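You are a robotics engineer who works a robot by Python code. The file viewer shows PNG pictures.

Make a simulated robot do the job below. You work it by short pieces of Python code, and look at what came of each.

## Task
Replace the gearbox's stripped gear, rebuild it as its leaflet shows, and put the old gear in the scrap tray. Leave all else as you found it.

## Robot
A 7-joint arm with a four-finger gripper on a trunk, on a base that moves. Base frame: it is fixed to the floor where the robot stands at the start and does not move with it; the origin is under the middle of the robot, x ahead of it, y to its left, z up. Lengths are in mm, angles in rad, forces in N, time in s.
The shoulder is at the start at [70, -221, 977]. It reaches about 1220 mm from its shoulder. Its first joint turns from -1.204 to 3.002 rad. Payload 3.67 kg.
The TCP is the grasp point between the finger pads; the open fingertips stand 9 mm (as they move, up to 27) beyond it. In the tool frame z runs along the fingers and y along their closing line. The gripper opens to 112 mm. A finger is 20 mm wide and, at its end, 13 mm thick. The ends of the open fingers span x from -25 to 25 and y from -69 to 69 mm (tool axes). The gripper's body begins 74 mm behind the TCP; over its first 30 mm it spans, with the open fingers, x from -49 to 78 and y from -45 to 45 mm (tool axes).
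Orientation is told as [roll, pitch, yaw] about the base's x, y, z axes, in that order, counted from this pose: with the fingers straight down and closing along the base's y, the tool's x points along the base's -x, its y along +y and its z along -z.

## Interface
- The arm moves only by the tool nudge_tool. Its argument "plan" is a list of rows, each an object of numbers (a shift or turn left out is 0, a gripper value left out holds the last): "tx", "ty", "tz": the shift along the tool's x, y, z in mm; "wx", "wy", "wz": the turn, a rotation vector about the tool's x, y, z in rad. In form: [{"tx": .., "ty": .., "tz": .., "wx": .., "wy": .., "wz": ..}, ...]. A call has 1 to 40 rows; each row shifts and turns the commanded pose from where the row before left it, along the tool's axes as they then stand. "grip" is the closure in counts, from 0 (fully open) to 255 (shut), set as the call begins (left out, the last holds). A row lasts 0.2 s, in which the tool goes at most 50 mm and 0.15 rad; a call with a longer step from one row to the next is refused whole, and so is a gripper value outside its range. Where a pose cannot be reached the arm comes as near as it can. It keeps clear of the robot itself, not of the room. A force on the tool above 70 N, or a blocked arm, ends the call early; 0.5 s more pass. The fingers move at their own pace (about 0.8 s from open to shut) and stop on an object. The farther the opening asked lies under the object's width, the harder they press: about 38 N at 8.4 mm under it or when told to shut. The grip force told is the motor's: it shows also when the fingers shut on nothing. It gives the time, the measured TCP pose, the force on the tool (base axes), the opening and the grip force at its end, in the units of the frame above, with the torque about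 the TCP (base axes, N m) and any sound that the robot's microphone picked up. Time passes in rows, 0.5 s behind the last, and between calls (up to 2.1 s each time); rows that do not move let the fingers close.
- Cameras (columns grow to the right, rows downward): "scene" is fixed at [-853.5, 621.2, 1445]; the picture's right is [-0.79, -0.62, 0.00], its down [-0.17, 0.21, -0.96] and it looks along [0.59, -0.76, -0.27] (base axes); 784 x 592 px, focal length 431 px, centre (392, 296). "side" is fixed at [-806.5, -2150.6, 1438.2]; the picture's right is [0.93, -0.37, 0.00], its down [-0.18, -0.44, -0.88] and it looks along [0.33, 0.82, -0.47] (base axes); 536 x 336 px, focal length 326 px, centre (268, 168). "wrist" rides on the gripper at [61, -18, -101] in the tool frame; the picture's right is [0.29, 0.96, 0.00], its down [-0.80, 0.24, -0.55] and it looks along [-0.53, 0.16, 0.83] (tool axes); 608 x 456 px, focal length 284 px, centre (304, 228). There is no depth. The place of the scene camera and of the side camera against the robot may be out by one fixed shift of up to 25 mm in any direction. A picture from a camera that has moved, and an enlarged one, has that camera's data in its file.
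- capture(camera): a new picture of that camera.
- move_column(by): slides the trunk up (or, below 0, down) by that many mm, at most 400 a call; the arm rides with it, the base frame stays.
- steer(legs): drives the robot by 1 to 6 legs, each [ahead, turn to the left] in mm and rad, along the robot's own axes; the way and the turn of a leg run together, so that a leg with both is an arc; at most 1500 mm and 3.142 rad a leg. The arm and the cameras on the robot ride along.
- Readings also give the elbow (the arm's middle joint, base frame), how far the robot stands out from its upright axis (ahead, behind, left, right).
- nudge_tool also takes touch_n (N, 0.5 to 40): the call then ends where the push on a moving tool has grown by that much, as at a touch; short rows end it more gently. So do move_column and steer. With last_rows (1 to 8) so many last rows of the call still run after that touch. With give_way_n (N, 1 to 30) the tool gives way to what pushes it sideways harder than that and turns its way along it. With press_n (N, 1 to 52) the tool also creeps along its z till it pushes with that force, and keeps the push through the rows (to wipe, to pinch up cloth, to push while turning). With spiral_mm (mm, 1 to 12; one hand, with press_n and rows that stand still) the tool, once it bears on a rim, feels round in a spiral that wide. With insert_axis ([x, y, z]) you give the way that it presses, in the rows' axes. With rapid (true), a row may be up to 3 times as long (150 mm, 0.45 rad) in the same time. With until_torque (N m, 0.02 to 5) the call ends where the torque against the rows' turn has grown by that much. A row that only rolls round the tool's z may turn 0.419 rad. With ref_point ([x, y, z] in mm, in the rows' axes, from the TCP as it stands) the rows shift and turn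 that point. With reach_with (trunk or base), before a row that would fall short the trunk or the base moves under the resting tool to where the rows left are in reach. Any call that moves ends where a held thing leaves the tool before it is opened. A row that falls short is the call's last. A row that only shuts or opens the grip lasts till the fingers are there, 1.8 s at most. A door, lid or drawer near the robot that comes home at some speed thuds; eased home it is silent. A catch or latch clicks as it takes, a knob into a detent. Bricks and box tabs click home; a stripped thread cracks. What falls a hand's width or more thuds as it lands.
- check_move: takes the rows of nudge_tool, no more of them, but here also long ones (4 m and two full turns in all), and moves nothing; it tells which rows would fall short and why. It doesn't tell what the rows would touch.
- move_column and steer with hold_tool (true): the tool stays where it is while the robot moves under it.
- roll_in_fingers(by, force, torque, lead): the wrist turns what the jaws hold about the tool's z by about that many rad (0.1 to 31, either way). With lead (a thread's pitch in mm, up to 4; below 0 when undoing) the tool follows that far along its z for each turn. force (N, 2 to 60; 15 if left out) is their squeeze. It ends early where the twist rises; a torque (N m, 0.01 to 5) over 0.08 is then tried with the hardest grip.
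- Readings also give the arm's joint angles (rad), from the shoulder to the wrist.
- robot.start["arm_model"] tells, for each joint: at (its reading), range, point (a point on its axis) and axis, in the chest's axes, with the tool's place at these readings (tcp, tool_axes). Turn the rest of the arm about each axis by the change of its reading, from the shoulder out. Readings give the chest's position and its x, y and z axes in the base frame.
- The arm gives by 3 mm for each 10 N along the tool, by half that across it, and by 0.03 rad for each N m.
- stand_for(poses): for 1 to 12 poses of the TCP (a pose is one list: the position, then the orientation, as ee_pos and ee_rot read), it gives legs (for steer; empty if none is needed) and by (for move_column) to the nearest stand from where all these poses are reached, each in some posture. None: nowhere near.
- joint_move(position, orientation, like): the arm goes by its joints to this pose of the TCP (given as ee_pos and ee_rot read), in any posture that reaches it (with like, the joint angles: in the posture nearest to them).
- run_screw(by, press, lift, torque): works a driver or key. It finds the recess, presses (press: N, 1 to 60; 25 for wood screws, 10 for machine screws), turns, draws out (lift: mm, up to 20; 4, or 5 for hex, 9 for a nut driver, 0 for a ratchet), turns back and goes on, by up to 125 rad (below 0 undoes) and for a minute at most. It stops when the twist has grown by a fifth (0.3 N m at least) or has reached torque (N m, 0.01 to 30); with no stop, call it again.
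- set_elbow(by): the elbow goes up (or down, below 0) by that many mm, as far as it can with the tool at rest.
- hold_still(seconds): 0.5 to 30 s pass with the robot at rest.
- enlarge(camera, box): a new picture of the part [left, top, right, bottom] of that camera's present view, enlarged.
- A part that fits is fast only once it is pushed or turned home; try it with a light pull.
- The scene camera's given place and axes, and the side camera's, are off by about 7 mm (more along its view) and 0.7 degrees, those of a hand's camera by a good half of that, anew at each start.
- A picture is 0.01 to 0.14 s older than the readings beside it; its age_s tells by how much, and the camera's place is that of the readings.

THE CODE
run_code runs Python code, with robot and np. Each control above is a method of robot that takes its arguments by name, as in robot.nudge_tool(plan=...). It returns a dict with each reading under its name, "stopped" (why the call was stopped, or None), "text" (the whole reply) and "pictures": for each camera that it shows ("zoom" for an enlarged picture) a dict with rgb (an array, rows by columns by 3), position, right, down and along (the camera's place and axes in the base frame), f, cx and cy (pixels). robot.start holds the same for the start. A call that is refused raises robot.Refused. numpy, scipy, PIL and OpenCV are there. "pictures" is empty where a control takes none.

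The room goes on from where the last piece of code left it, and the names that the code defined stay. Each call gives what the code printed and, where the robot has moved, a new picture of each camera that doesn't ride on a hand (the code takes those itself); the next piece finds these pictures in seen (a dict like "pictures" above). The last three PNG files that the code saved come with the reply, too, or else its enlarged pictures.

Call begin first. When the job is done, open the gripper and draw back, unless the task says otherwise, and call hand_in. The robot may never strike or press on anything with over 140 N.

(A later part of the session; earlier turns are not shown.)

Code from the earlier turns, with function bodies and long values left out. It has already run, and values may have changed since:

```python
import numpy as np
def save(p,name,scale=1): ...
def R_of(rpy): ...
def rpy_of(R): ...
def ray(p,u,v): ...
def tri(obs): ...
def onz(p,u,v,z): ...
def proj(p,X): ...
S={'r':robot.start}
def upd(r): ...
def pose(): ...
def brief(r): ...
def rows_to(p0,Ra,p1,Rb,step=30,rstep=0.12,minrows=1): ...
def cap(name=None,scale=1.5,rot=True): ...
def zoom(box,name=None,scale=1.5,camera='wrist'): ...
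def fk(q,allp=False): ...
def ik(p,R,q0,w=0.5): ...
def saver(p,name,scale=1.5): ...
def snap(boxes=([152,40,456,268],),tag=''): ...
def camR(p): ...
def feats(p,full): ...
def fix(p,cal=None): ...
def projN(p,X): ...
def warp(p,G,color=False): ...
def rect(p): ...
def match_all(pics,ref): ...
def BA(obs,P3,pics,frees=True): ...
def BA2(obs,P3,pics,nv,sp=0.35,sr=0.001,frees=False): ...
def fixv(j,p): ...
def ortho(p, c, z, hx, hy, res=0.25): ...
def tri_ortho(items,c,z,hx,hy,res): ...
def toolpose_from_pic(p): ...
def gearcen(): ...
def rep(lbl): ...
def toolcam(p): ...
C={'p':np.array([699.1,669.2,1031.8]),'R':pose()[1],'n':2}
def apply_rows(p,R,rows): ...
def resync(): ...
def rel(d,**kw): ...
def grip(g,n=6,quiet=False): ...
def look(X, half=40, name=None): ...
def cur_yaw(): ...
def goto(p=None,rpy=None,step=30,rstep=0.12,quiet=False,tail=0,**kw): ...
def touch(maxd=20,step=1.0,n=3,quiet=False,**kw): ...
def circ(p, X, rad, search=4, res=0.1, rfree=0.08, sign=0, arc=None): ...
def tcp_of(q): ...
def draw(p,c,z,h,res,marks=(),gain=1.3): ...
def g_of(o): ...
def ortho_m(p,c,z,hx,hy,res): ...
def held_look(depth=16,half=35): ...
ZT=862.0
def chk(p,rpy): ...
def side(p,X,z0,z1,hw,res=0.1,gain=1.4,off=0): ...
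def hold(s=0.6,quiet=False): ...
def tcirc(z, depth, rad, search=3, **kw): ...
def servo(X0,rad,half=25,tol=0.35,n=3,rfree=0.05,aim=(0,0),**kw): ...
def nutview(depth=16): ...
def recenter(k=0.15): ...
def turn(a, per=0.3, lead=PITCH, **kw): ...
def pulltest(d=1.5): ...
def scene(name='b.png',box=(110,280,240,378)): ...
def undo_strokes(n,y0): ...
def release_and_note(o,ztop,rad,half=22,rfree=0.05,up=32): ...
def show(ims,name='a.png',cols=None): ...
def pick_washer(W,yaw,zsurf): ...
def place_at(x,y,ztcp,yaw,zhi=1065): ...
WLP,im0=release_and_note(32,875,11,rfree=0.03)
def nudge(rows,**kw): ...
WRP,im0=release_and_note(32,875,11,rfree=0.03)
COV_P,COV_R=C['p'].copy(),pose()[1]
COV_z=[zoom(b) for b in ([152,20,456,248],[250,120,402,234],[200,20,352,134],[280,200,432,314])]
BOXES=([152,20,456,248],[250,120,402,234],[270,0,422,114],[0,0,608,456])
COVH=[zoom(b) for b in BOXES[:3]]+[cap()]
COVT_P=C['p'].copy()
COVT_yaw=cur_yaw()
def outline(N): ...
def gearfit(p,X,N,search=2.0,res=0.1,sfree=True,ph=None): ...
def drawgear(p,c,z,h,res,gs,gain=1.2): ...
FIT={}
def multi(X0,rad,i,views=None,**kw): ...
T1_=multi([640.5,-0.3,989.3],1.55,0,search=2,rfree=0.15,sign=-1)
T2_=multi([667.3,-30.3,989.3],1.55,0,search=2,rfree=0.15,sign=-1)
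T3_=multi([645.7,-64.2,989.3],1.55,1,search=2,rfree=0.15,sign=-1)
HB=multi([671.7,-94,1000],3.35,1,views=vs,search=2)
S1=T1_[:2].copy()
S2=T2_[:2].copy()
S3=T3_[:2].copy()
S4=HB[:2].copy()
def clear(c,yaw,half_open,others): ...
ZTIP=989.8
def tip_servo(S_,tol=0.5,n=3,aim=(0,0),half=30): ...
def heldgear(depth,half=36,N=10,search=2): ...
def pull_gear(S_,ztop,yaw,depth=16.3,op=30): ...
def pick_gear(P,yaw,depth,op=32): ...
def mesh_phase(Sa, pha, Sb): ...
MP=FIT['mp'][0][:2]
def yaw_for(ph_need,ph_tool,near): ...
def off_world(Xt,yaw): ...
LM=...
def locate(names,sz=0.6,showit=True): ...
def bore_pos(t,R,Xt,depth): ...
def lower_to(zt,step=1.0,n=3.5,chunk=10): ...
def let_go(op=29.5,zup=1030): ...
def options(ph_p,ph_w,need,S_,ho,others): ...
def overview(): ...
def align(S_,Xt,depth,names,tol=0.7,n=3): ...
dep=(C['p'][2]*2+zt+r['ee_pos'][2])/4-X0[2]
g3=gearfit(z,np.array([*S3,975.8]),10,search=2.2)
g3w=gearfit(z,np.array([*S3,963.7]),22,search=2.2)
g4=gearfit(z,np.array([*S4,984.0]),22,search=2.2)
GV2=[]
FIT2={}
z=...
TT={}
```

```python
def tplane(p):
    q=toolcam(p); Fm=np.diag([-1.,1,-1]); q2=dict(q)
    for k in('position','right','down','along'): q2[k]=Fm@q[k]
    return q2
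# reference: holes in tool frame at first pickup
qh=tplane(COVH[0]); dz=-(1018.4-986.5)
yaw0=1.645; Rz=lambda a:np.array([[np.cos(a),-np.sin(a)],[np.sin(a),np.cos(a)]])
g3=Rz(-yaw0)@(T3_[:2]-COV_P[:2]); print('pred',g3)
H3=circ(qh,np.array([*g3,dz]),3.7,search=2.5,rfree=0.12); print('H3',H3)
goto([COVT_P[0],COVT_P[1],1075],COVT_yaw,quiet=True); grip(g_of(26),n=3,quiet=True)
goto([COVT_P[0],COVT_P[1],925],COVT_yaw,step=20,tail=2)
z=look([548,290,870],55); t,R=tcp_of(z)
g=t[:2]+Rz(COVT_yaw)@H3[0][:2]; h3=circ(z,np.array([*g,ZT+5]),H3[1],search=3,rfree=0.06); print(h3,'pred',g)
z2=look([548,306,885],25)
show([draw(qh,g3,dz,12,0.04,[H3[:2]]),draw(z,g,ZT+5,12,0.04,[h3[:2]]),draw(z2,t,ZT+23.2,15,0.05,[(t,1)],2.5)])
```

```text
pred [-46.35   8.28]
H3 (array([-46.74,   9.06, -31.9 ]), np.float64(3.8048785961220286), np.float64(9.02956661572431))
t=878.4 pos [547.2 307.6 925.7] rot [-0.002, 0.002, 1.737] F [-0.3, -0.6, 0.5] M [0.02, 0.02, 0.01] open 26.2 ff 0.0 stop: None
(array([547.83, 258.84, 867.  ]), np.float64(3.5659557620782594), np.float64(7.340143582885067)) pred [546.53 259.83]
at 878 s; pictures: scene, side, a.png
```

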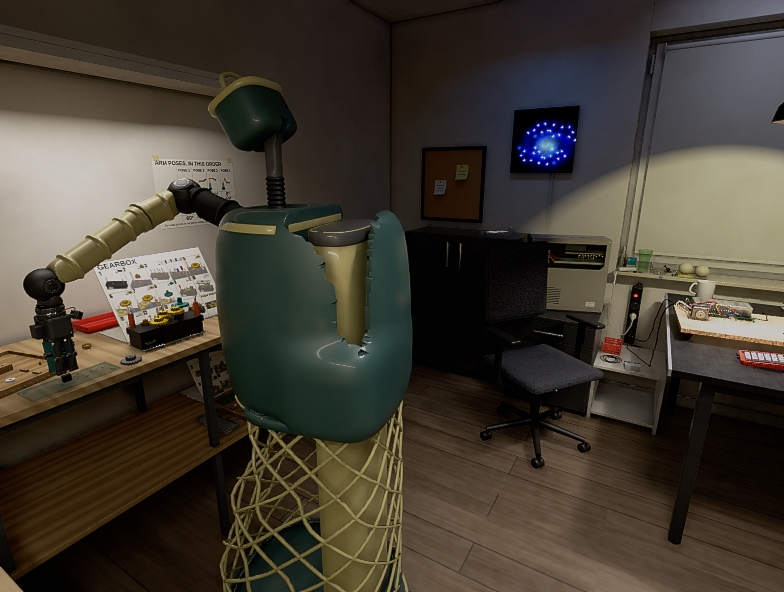

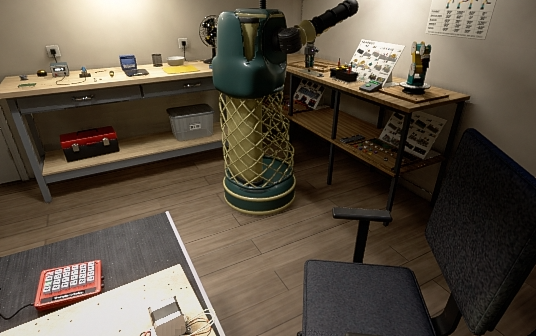

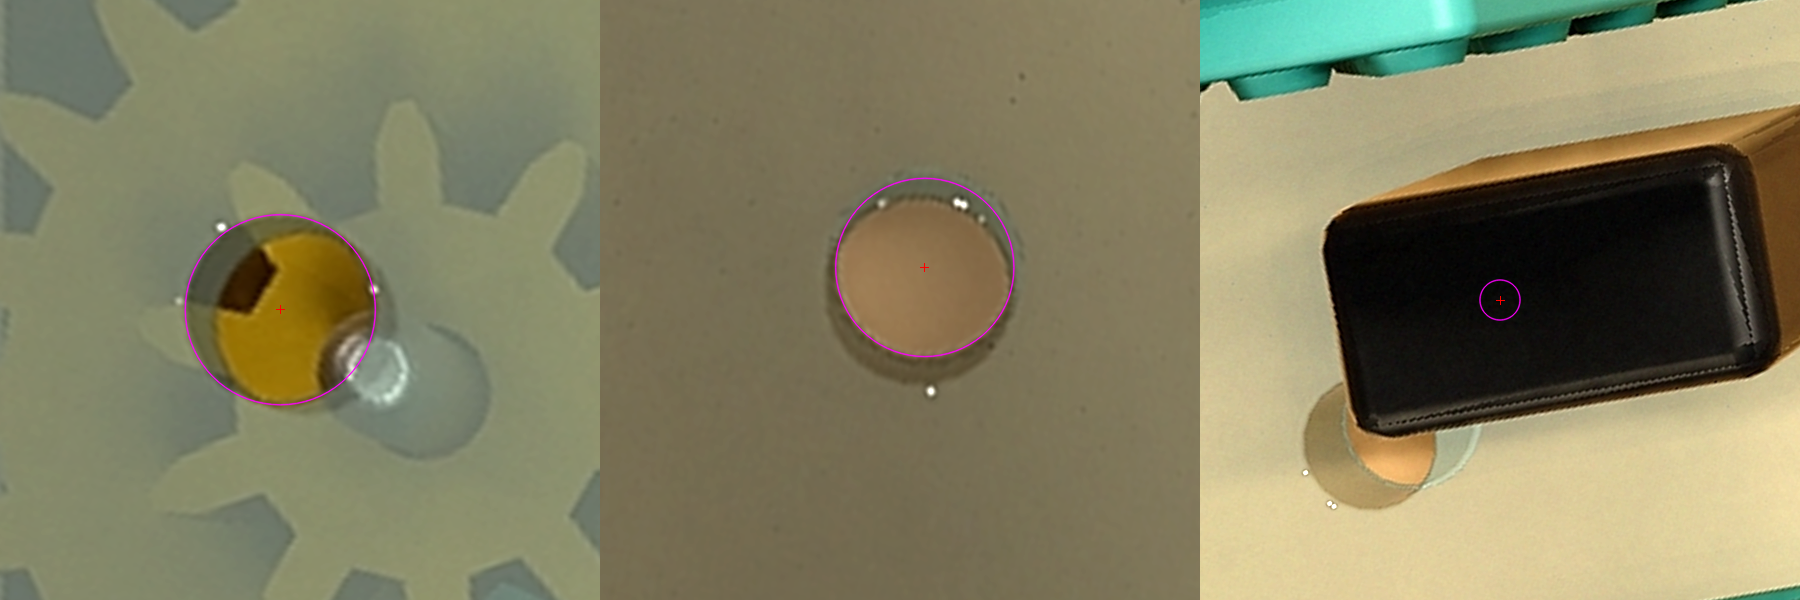

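```python
goto(C['p']+[0.9,-1.3,0],1.741,quiet=True)
goto([C['p'][0],C['p'][1],898.8],1.741,step=3,touch_n=4)
grip(g_of(15),n=2,quiet=True); grip(255,n=4)
rel([0,0,20],step=4,quiet=True); goto([C['p'][0],C['p'][1],1078],step=15,quiet=True)
goto([COV_P[0],COV_P[1],1078],1.645,step=20,quiet=True)
goto([COV_P[0],COV_P[1],1044.5],1.645,step=5,tail=2,touch_n=3)
N2=[zoom(b) for b in BOXES[:3]]+[cap()]
q2=tplane(N2[0]); H3n=circ(q2,np.array([*H3[0][:2],dz]),3.8,search=2.0,rfree=0.04); print(H3n,H3)
show([COVH[0]['rgb'][::-1,::-1],N2[0]['rgb'][::-1,::-1],COVH[2]['rgb'][::-1,::-1],N2[2]['rgb'][::-1,::-1]],'a.png',2)
overview_=None; scene()
```

```text
t=881.2 pos [549.2 305.2 898.6] rot [-0.002, 0.002, 1.737] F [0.5, 0.8, 0.2] M [0.0, 0.0, 0.01] open 26.2 ff 0.1 stop: None
t=883.1 pos [549.3 305.2 898.8] rot [0.001, 0.002, 1.748] F [-0.3, 1.0, 0.0] M [0.02, 0.01, 0.02] open 12.3 ff 38.0 stop: None
t=892.9 pos [ 651.2  -17.6 1043.8] rot [-0.001, 0.001, 1.645] F [-0.5, 0.0, -0.8] M [0.02, -0.01, 0.0] open 12.1 ff 37.9 stop: None
(array([-45.42,   9.18, -31.9 ]), np.float64(3.802082265522516), np.float64(9.511135558792061)) (array([-46.74,   9.06, -31.9 ]), np.float64(3.8048785961220286), np.float64(9.02956661572431))
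at 893 s; pictures: scene, side, a.png, b.png
```

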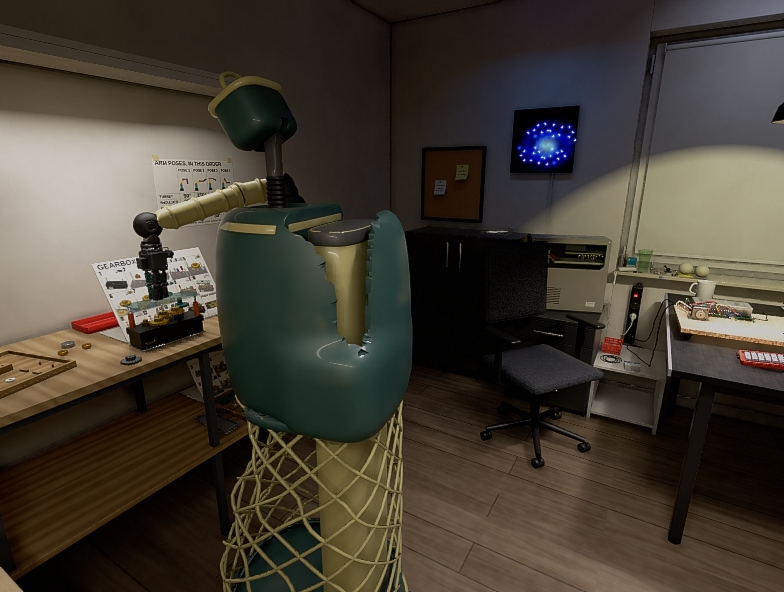

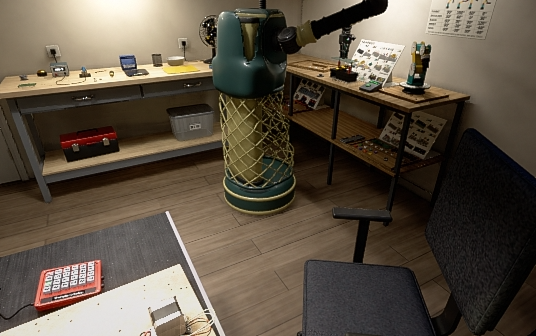

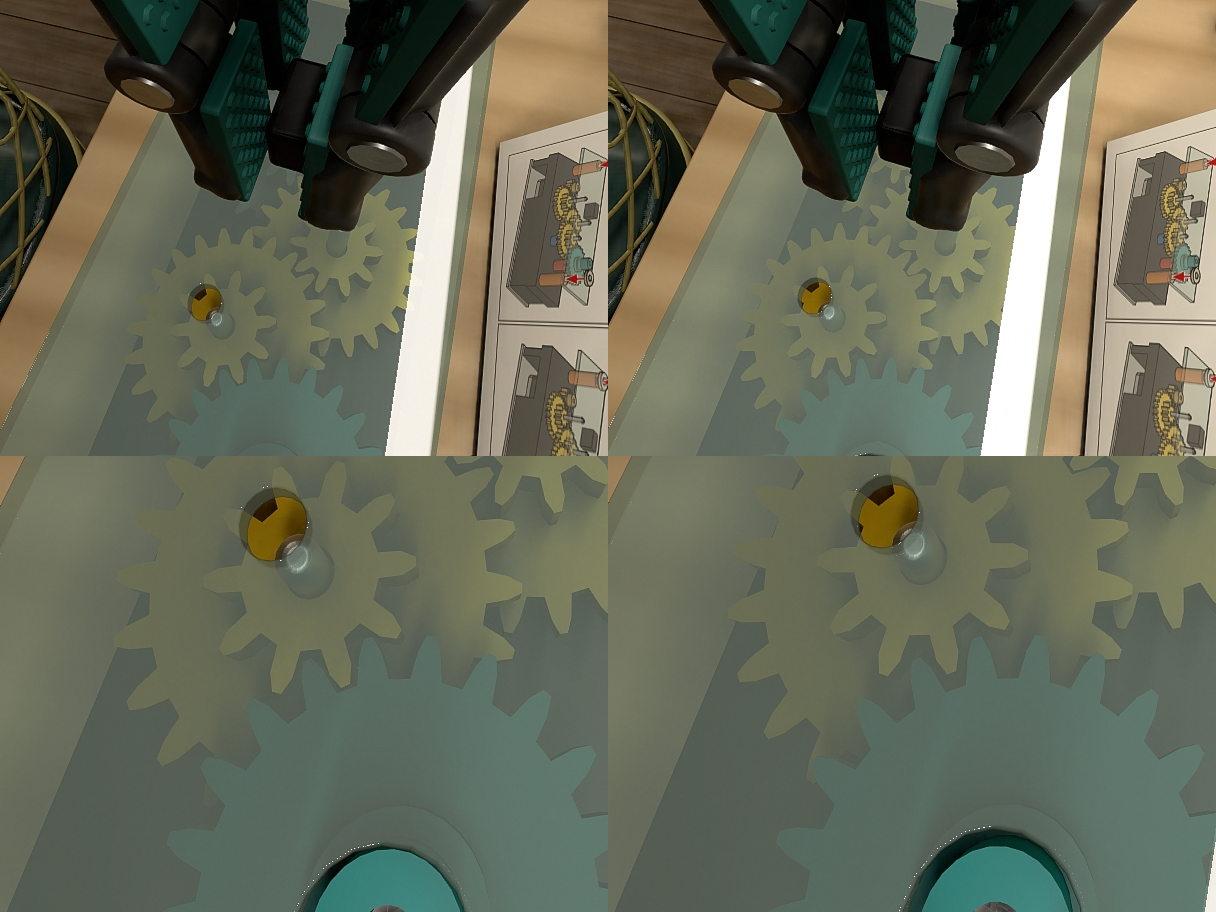

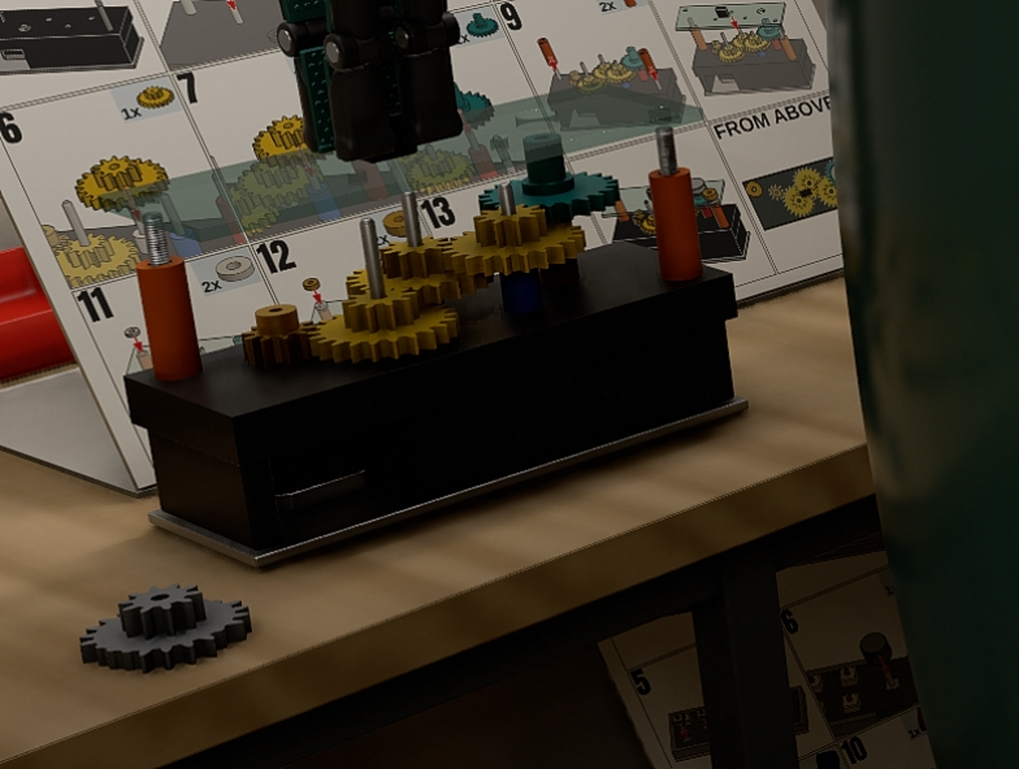

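```python
def cover_err():
    z=fix(zoom([280,40,420,145])); t,R=tcp_of(z)
    hole=t+R@np.array([-H3n[0][0],H3n[0][1],31.9]); hb_=hole-np.array([0,0,5.])
    X,r_,s=circ(z,np.array([*S3,ZTIP])+[0.6,1.2,0],1.45,search=2.5,rfree=0.1,sign=-1,res=0.05)
    X2,r2,s2=circ(z,np.array([*S2,ZTIP]),1.45,search=2.5,rfree=0.1,sign=-1,res=0.05)
    z3=fix(zoom([270,0,422,114])); X4,r4,s4=circ(z3,np.array([*S4,975.1]),1,search=0.2) if False else (None,0,0)
    f=gearfit(z3,np.array([*S4,975.1]),22,search=2.5)
    print('tcp',t,'hole',hole,'tip3',X,r_,s,'tip2',X2,r2,s2,'teal',f[0],f[3])
    show([draw(z,X,ZTIP,8,0.03,[(X,r_)]),draw(z,X2,ZTIP,8,0.03,[(X2,r2)]),drawgear(z3,f[0],975.1,32,0.12,[(f[0],f[1],22)])],'c.png')
    return hole,X,f[0]
hole,X,teal=cover_err()
# same measure in the seated reference
zr=fix(COV_z[0]); tr,Rr=tcp_of(zr); holer=tr+Rr@np.array([-H3[0][0],H3[0][1],31.9])
Xr=circ(zr,np.array([*S3,ZTIP]),1.45,search=2.5,rfree=0.1,sign=-1,res=0.05); fr=gearfit(zr,np.array([*S4,975.1]),22,search=2.5)
print('ref tcp',tr,'hole',holer,'tip',Xr,'teal',fr[0])
print('hole-tip now',(hole-X)[:2],'ref',(holer-Xr[0])[:2],' hole-teal now',(hole-teal)[:2],'ref',(holer-fr[0])[:2])
```

```text
tcp [ 651.51  -17.11 1044.03] hole [ 645.68  -63.05 1012.08] tip3 [646.53 -63.15 989.8 ] 1.4422920950239908 10.122152251617539 tip2 [670.41 -33.38 989.8 ] 1.5851336327934447 7.299733257671121 teal [672.13 -94.54 975.1 ] 0.11716238123901879
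ref tcp [ 650.18  -16.74 1018.71] hole [644.73 -64.13 986.93] tip (array([645.45, -64.54, 989.8 ]), np.float64(1.44803210370242), np.float64(13.493537440093718)) teal [671.49 -94.22 975.1 ]
hole-tip now [-0.86  0.11] ref [-0.72  0.41]  hole-teal now [-26.45  31.49] ref [-26.76  30.09]
at 893 s; pictures: c.png
```

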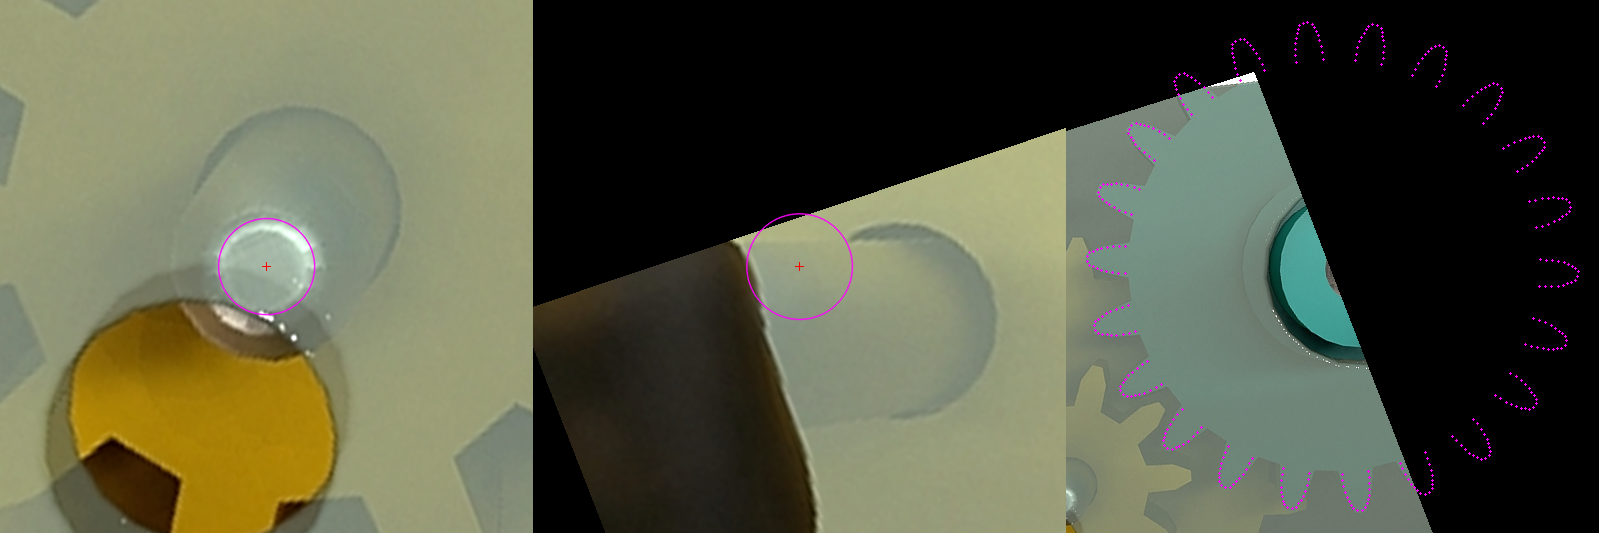

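```python
rel([-0.35,-1.2,0],quiet=True,tail=1)
hole,X,teal=cover_err(); print('hole-tip',(hole-X)[:2],'hole-teal',(hole-teal)[:2])
e=np.array([-26.76,30.2])-(hole-teal)[:2]; print('e',e)
if np.linalg.norm(e)>0.7:
    rel([e[0]*0.7,e[1]*0.7,0],quiet=True,tail=1); hole,X,teal=cover_err(); print('hole-teal',(hole-teal)[:2])
r=lower_to(1014,step=0.6,chunk=6,n=3.5)
hold(); saver(zoom([152,0,456,228]),'a.png'); scene()
```

```text
tcp [ 650.66  -19.91 1043.83] hole [ 644.84  -65.88 1011.92] tip3 [646.16 -65.05 989.8 ] 1.4391077354857442 9.99047034259061 tip2 [669.54 -32.59 989.8 ] 0.31496893099975787 5.546278607465977 teal [671.65 -96.41 975.1 ] 0.11703199439427257
hole-tip [-1.32 -0.83] hole-teal [-26.82  30.53]
e [ 0.06 -0.33]
t=895.7 pos [ 649.7  -18.5 1038.5] rot [-0.001, -0.001, 1.645] F [-0.6, -0.4, -0.3] M [0.03, -0.02, 0.01] open 12.1 ff 37.9 stop: None
t=898.4 pos [ 650.7  -18.4 1033.2] rot [-0.001, 0.001, 1.645] F [0.4, -0.1, -2.0] M [-0.02, 0.02, -0.01] open 12.1 ff 37.3 stop: None
t=901.5 pos [ 649.4  -19.3 1025.3] rot [-0.002, -0.002, 1.642] F [1.7, 0.7, -0.7] M [0.09, -0.06, -0.07] open 12.1 ff 38.4 stop: None
   ease [ 2.   1.6 -0.5]
t=904.6 pos [ 650.9  -18.7 1020.2] rot [0.0, 0.0, 1.642] F [1.4, -0.9, -0.1] M [0.0, -0.04, -0.05] open 12.1 ff 37.8 stop: None
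t=906.7 pos [ 650.6  -17.6 1017.9] rot [0.001, 0.002, 1.644] F [0.4, -1.0, -1.2] M [-0.05, 0.02, -0.15] open 12.1 ff 37.4 stop: stopped in row 5: the force on the tool changed by as much as was asked; the commanded pose now lies on the row's line, as far along as the tool got
t=907.3 pos [ 650.6  -17.6 1017.9] rot [0.001, 0.002, 1.644] F [1.4, -0.8, -1.1] M [-0.07, -0.02, -0.1] open 12.1 ff 37.8 stop: None
at 907 s; pictures: scene, side, c.png, a.png, b.png
```

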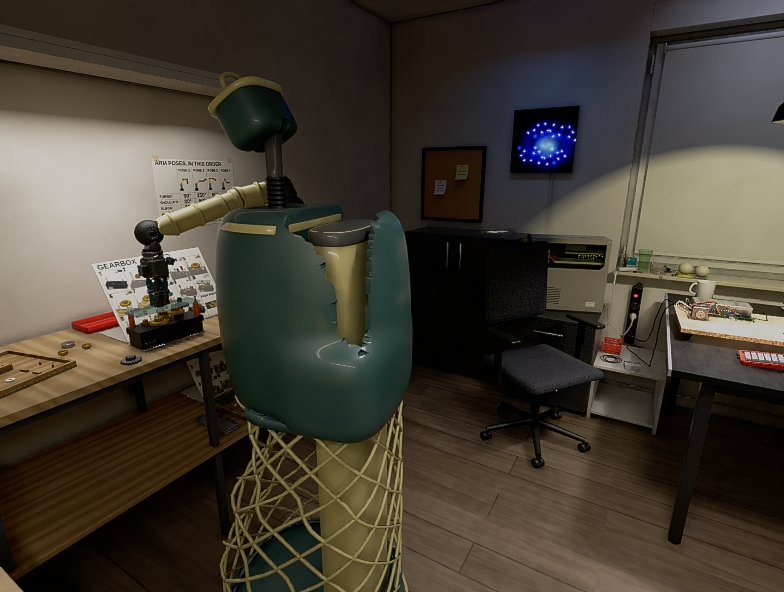

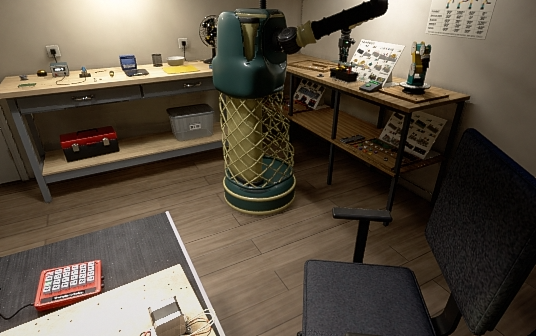

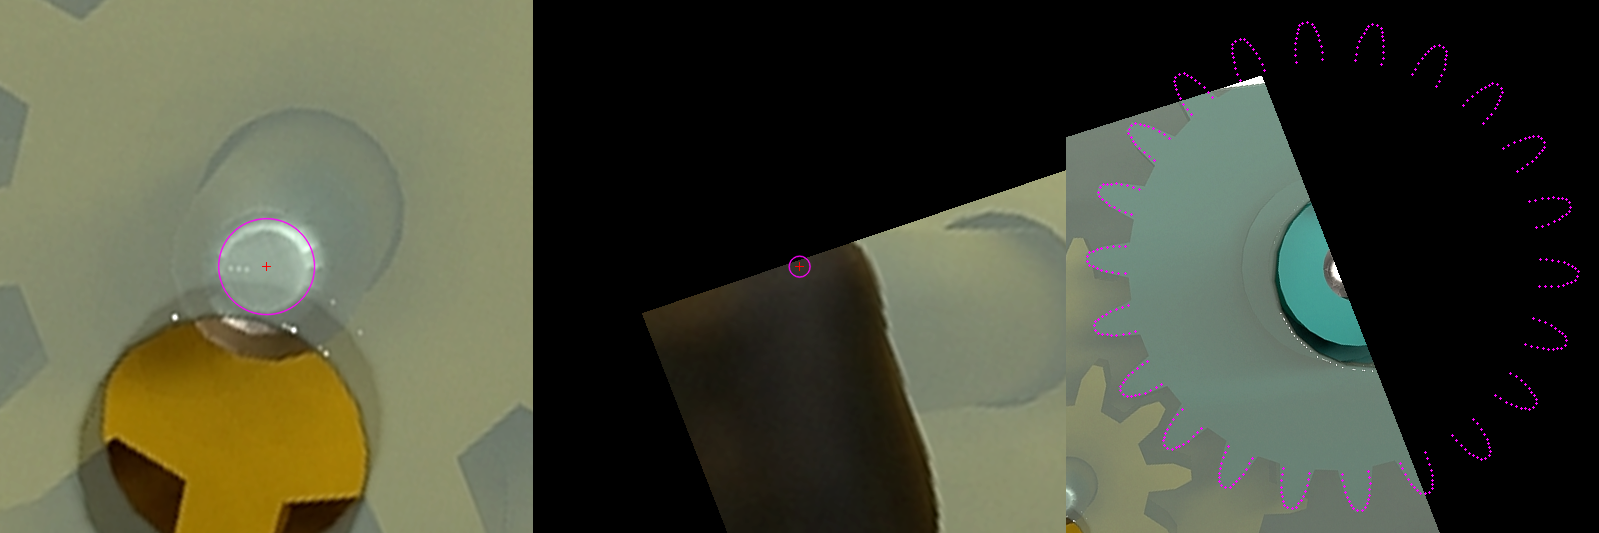

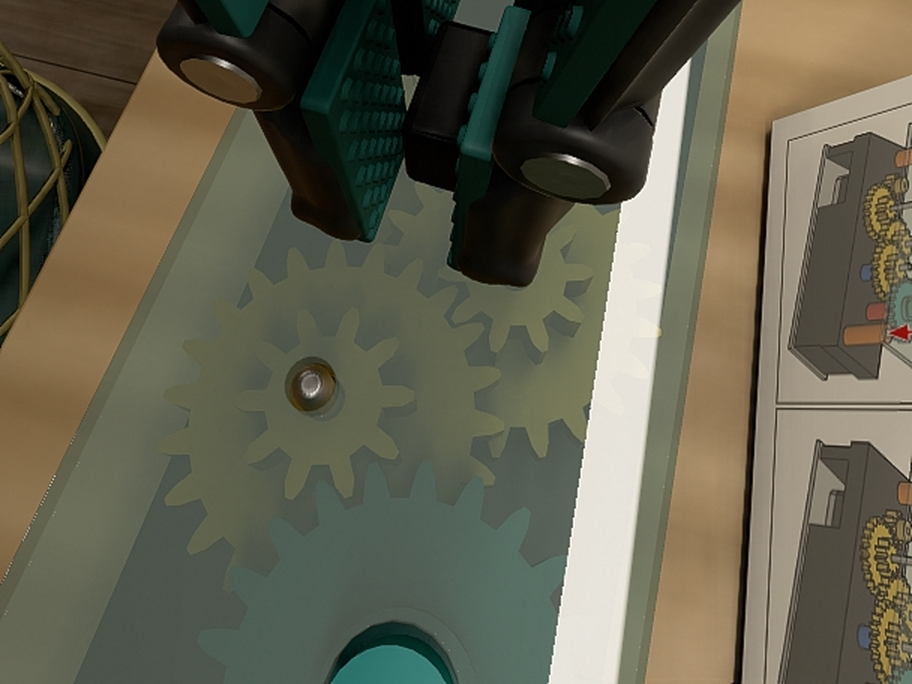

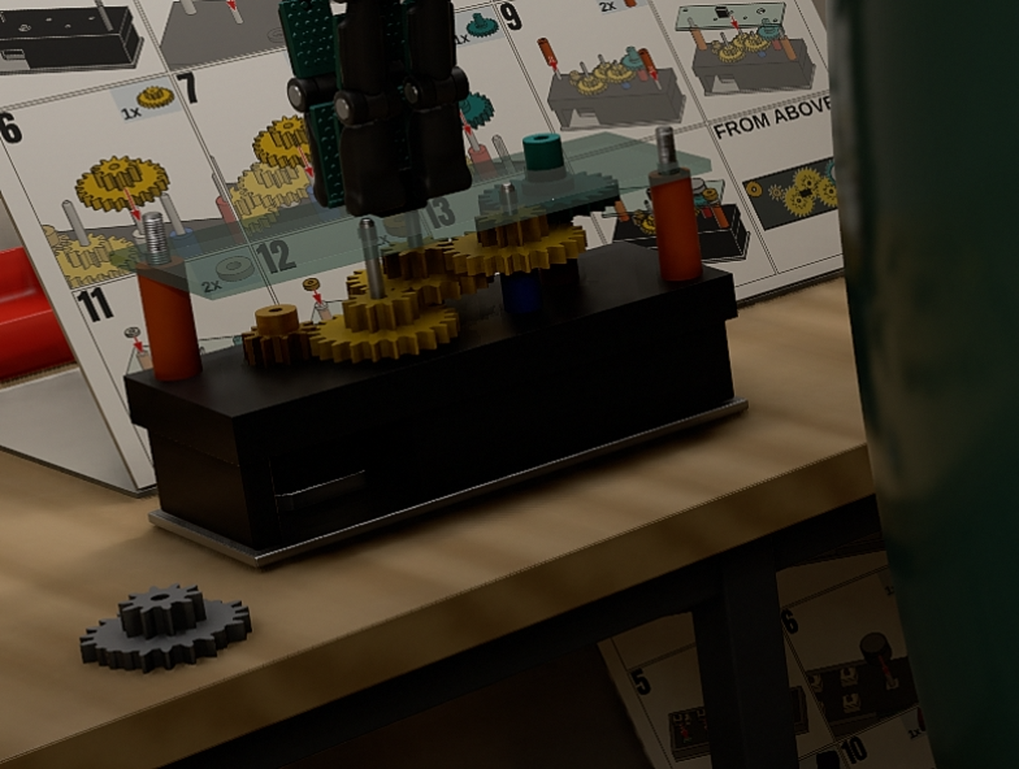

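```python
let_go(24,1045); goto([C['p'][0],C['p'][1],1070],quiet=True)
LM['L']=(np.array([676.0,71.0,1003.2]),2.98); LM['R']=(np.array([634.3,-133.3,1003.2]),2.98)
def fetch_washer(P):
    goto([P[0],P[1],1070],0.35,quiet=True); grip(g_of(30),n=1,quiet=True); goto([P[0],P[1],915],0.35,step=20,quiet=True,tail=1)
    servo(P,11,n=2,rfree=0.03,tol=0.8)
    pick_washer(P,0.35,870.0)
    rel([0,0,20],step=5,quiet=True); goto([C['p'][0],C['p'][1],1075],quiet=True)
    z=held_look(22,18); w=tcirc(z,21.8,11,rfree=0.03); h=tcirc(z,21.8,4.5,rfree=0.05,search=1.5); print(w[:3],h[:3])
    return np.array([-w[0][0],w[0][1]])
def hover_stud(nm,Xt,zh,yaw=0.12):
    X0=LM[nm][0]; OFF=off_world(Xt,yaw)
    goto([*(X0[:2]-OFF),1075],yaw,quiet=True); goto([*(X0[:2]-OFF),zh],yaw,step=7,tail=2)
Xt=fetch_washer(WLP)
hover_stud('L',Xt,1032.5)
overview2=lambda:saver(cap(),'b.png',1.5)
z=look(LM['L'][0],14); t,R=tcp_of(z); print(t)
show([draw(z,LM['L'][0],1003.2,12,0.03,[(LM['L'][0],2.98)],1.3)]); overview2()
t,R=locate(['S1','S3','R']); print('err',LM['L'][0][:2]-bore_pos(t,R,Xt,26.8)[:2])
```

```text
t=908.2 pos [ 648.8  -18.4 1017.7] rot [0.001, 0.002, 1.644] F [0.0, 1.3, 1.2] M [-0.01, -0.02, 0.0] open 24.7 ff 0.1 stop: None
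t=910.6 pos [ 650.3  -19.7 1046.8] rot [0.001, 0.0, 1.644] F [-1.2, -0.6, 0.5] M [-0.02, -0.02, -0.04] open 24.0 ff 0.1 stop: None
  servo X [665.87 405.24 875.  ] r 11.05 s 12.1 d [ 2.42 -0.07]
  servo X [665.86 403.98 875.  ] r 11.09 s 11.5 d [-0.61  0.32]
  servo X [665.87 404.83 875.  ] r 11.05 s 12.7 d [-1.95  0.17]
  servo X [666.54 403.59 875.  ] r 11.09 s 12.9 d [0.5  0.38]
  servo X [666.45 403.62 875.  ] r 11.08 s 12.3 d [0.35 0.52]
t=924.2 pos [666.2 404.4 896.2] rot [-0.003, -0.001, 0.352] F [0.3, 0.9, 1.5] M [-0.04, 0.04, -0.01] open 29.7 ff 0.3 stop: stopped in row 11: the force on the tool changed by as much as was asked; the commanded pose now lies on the row's line, as far along as the tool got
t=926.3 pos [666.2 404.5 896.3] rot [-0.003, 0.001, 0.352] F [-0.8, 0.0, 0.4] M [-0.03, -0.01, -0.04] open 18.0 ff 28.2 stop: None
t=926.9 pos [666.2 404.5 896.3] rot [-0.003, 0.001, 0.352] F [0.8, -0.7, 0.7] M [-0.01, 0.0, -0.01] open 18.0 ff 28.7 stop: None
(array([-0.22,  0.06, 21.8 ]), np.float64(11.03160735277171), np.float64(8.274417754247843)) (array([-0.21,  0.06, 21.8 ]), np.float64(4.5050119662657515), np.float64(10.921715240158656))
t=934.6 pos [ 675.9   69.8 1032. ] rot [0.004, -0.003, 0.117] F [-0.5, -0.9, -0.5] M [-0.02, -0.01, -0.01] open 18.0 ff 28.1 stop: None
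[ 675.93   68.75 1034.58]
    S1 raw [-0.82  2.47] res 1.99 r 1.40 s 19.2
    S3 raw [2.2 2.2] res 0.99 r 1.30 s 0.0
    R raw [2.2 2.2] res 1.00 r 2.68 s 0.0
  true tcp [ 677.14   71.04 1034.49] cmd [ 675.8    70.75 1032.42] rpy [0.006, -0.0053, 0.1156]
err [-1.47 -0.3 ]
at 935 s; pictures: scene, side, a.png, b.png, c.png
```

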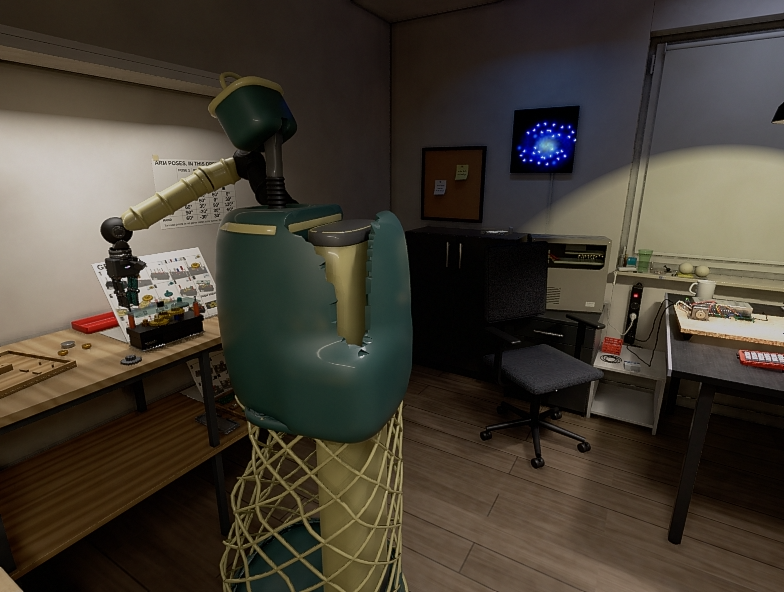

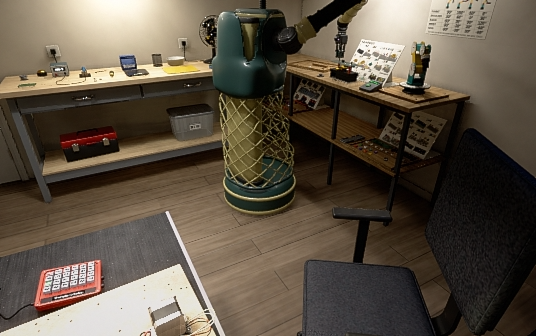

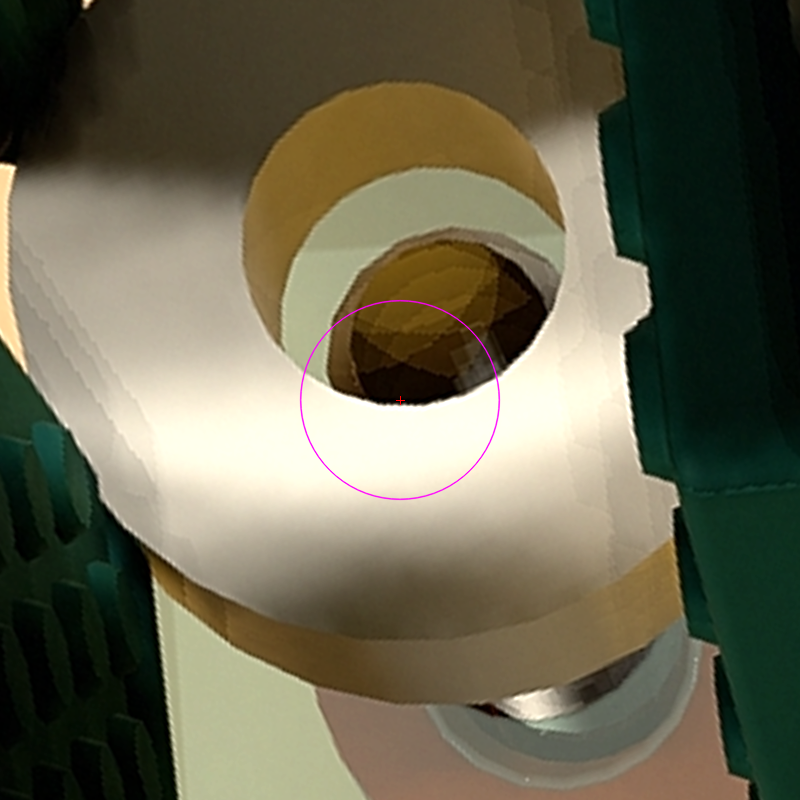

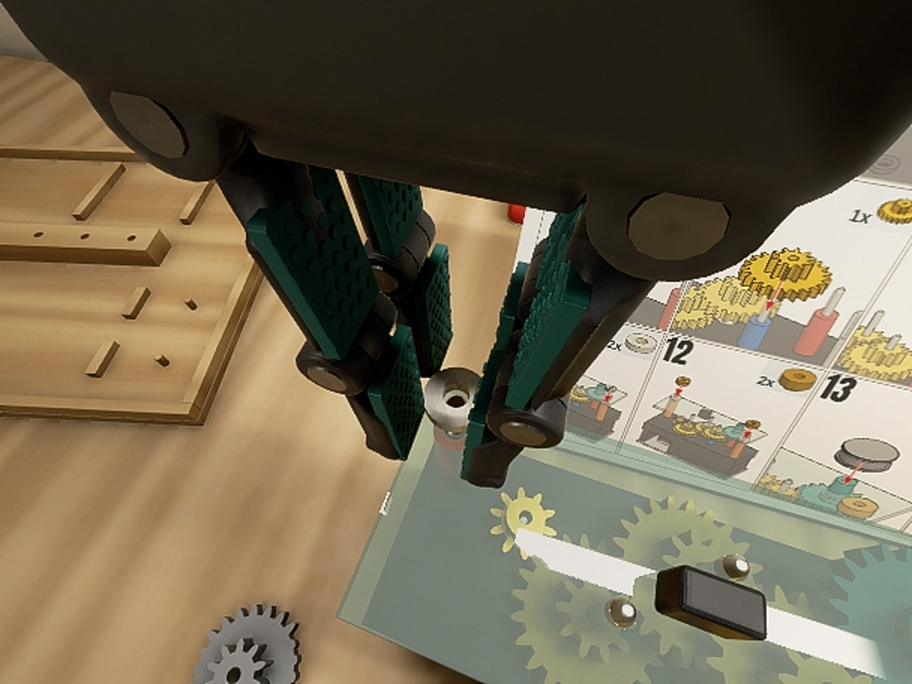

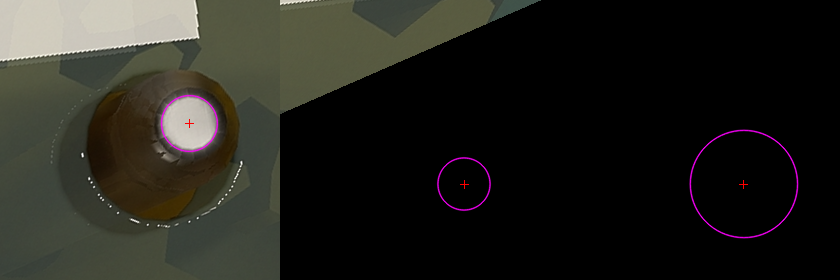

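```python
def locate(names,sz=0.5,showit=True):
    p=fix(cap()); t,R=tcp_of(p)
    zprior=(C['p'][2]*2+S['r']['ee_pos'][2]+t[2])/4-t[2]
    A=np.diag([1e-3,1e-3,1/sz**2]);bb=np.array([0,0,zprior/sz**2]);ims=[];rows=[]
    for n in names:
        X0,rad=LM[n]; uv=proj(p,X0)
        if not(12<uv[0]<596 and 12<uv[1]<400): continue
        z=look(X0,10); X,r_,s=circ(z,X0,rad,search=3,rfree=0.1,sign=-1,res=0.05)
        if s<10.5 or abs(r_/rad-1)>0.08: print('   drop',n,r_,s); continue
        d=X-z['position'];d/=np.linalg.norm(d);M=np.eye(3)-np.outer(d,d); sg=0.25 if n in 'LR' else 0.5
        A=A+M/sg**2;bb=bb+M@(X0-X)/sg**2; rows.append((n,M,X0-X,r_,s)); ims.append(draw(z,X0,X0[2],7,0.05,[(X,r_)],1.0))
    if not rows: print('  no landmarks'); return C['p'].copy(),R
    dl=np.linalg.solve(A,bb)
    for n,M,e,r_,s in rows: print('   ',n,'raw',e[:2],'res %.2f r %.2f s %.1f'%(np.linalg.norm(M@(e-dl)),r_,s))
    print('  true tcp',t+dl,'cmd',C['p'],'rpy',np.round(rpy_of(R),4).tolist())
    if showit: show(ims,'c.png')
    return t+dl,R
rel([0.3,0.1,0],quiet=True)
r=lower_to(1009,step=0.6,chunk=7,n=3)
hold(); z=held_look(22,25); saver(z,'a.png',1.2)
```

```text
t=938.1 pos [ 676.7   69.9 1027.5] rot [0.003, -0.004, 0.116] F [0.4, -1.1, 0.4] M [0.0, -0.02, 0.02] open 18.0 ff 28.1 stop: None
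   ease [-0.6  1.1 -1.1]
t=941.7 pos [ 674.6   69.7 1017.3] rot [0.003, -0.004, 0.116] F [0.7, 0.1, 0.2] M [0.0, 0.0, 0.01] open 18.0 ff 29.0 stop: None
   ease [ 1.4 -0.2 -0.2]
t=945.0 pos [ 675.9   69.4 1013.2] rot [0.003, -0.005, 0.115] F [-0.1, -1.0, 0.8] M [-0.02, 0.02, 0.01] open 18.0 ff 28.5 stop: stopped in row 10: the force on the tool changed by as much as was asked; the commanded pose now lies on the row's line, as far along as the tool got
t=945.6 pos [ 675.8   69.7 1013.2] rot [0.003, -0.005, 0.115] F [0.8, 0.3, 0.4] M [0.04, -0.01, 0.03] open 18.0 ff 28.6 stop: None
at 946 s; pictures: scene, side, a.png
```

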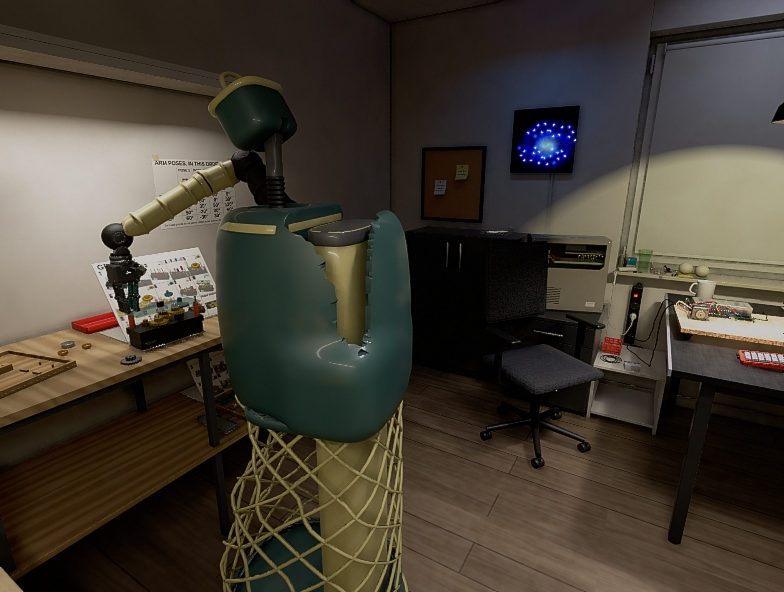

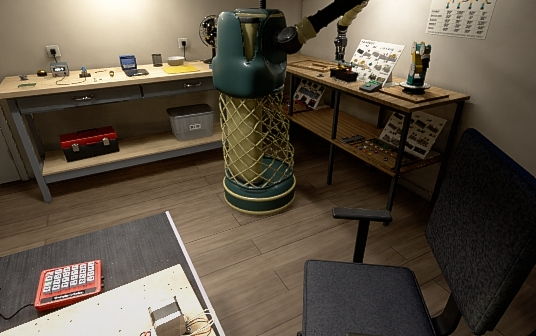

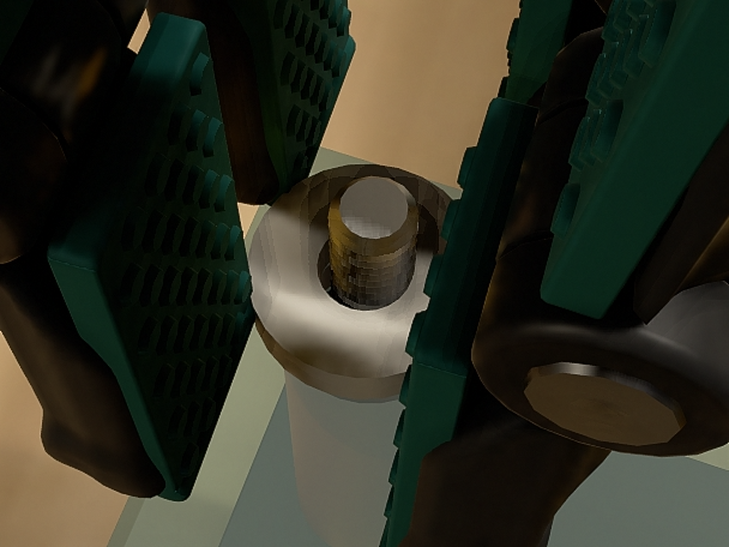

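```python
let_go(30,1040); goto([C['p'][0],C['p'][1],1070],quiet=True)
Xt=fetch_washer(WRP)
hover_stud('R',Xt,1032.5)
z=look(LM['R'][0],14); t,R=tcp_of(z); print(t)
show([draw(z,LM['R'][0],1003.2,12,0.03,[(LM['R'][0],2.98)],1.3)]); overview2()
t,R=locate(['S1','S2','S3','L']); print('err',LM['R'][0][:2]-bore_pos(t,R,Xt,26.8)[:2])
```

```text
t=946.5 pos [ 676.1   69.4 1012.9] rot [0.003, -0.005, 0.115] F [0.7, 0.8, -0.6] M [-0.02, 0.0, -0.02] open 30.0 ff 0.0 stop: None
t=948.7 pos [ 676.    70.2 1040.1] rot [0.003, -0.005, 0.115] F [-0.6, 0.7, 0.0] M [0.01, 0.01, 0.0] open 30.0 ff 0.0 stop: None
  servo X [639.58 467.75 875.  ] r 11.11 s 11.1 d [-0.02  0.02]
  servo X [639.67 469.27 875.  ] r 11.10 s 12.9 d [ 0.24 -0.7 ]
  servo X [640.18 466.9  875.  ] r 11.13 s 13.0 d [0.37 0.27]
t=961.1 pos [640.4 467.6 896. ] rot [-0.001, 0.002, 0.356] F [-0.3, 0.0, 0.9] M [0.02, -0.02, -0.02] open 30.0 ff 0.1 stop: stopped in row 10: the force on the tool changed by as much as was asked; the commanded pose now lies on the row's line, as far along as the tool got
t=963.3 pos [639.1 466.7 896.6] rot [0.008, 0.006, 0.353] F [1.2, -0.4, 1.1] M [0.0, 0.01, 0.02] open 18.1 ff 26.5 stop: None
t=963.9 pos [639.1 466.7 896.6] rot [0.008, 0.006, 0.353] F [0.3, -0.5, 0.7] M [-0.03, 0.01, -0.03] open 18.1 ff 26.1 stop: None
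(array([-0.45,  0.03, 21.8 ]), np.float64(11.041868039127753), np.float64(7.68457555048055)) (array([-0.46,  0.07, 21.8 ]), np.float64(4.4981221785848104), np.float64(10.260558091514193))
t=973.2 pos [ 630.4 -132.9 1032.1] rot [-0.001, -0.003, 0.119] F [0.2, 0.0, -0.8] M [-0.03, 0.04, 0.01] open 18.1 ff 26.5 stop: None
[ 631.77 -133.2  1031.64]
   drop S2 1.349158422015285 2.142601707709552
   drop S3 1.2773281688624238 2.55498715096488
   drop L 3.1604939839429473 8.105054044096617
    S1 raw [ 0.34 -0.41] res 0.00 r 1.50 s 13.1
  true tcp [ 631.87 -134.16 1032.15] cmd [ 633.34 -133.31 1032.44] rpy [0.002, -0.0026, 0.117]
err [1.92 0.72]
at 973 s; pictures: scene, side, a.png, b.png, c.png
```

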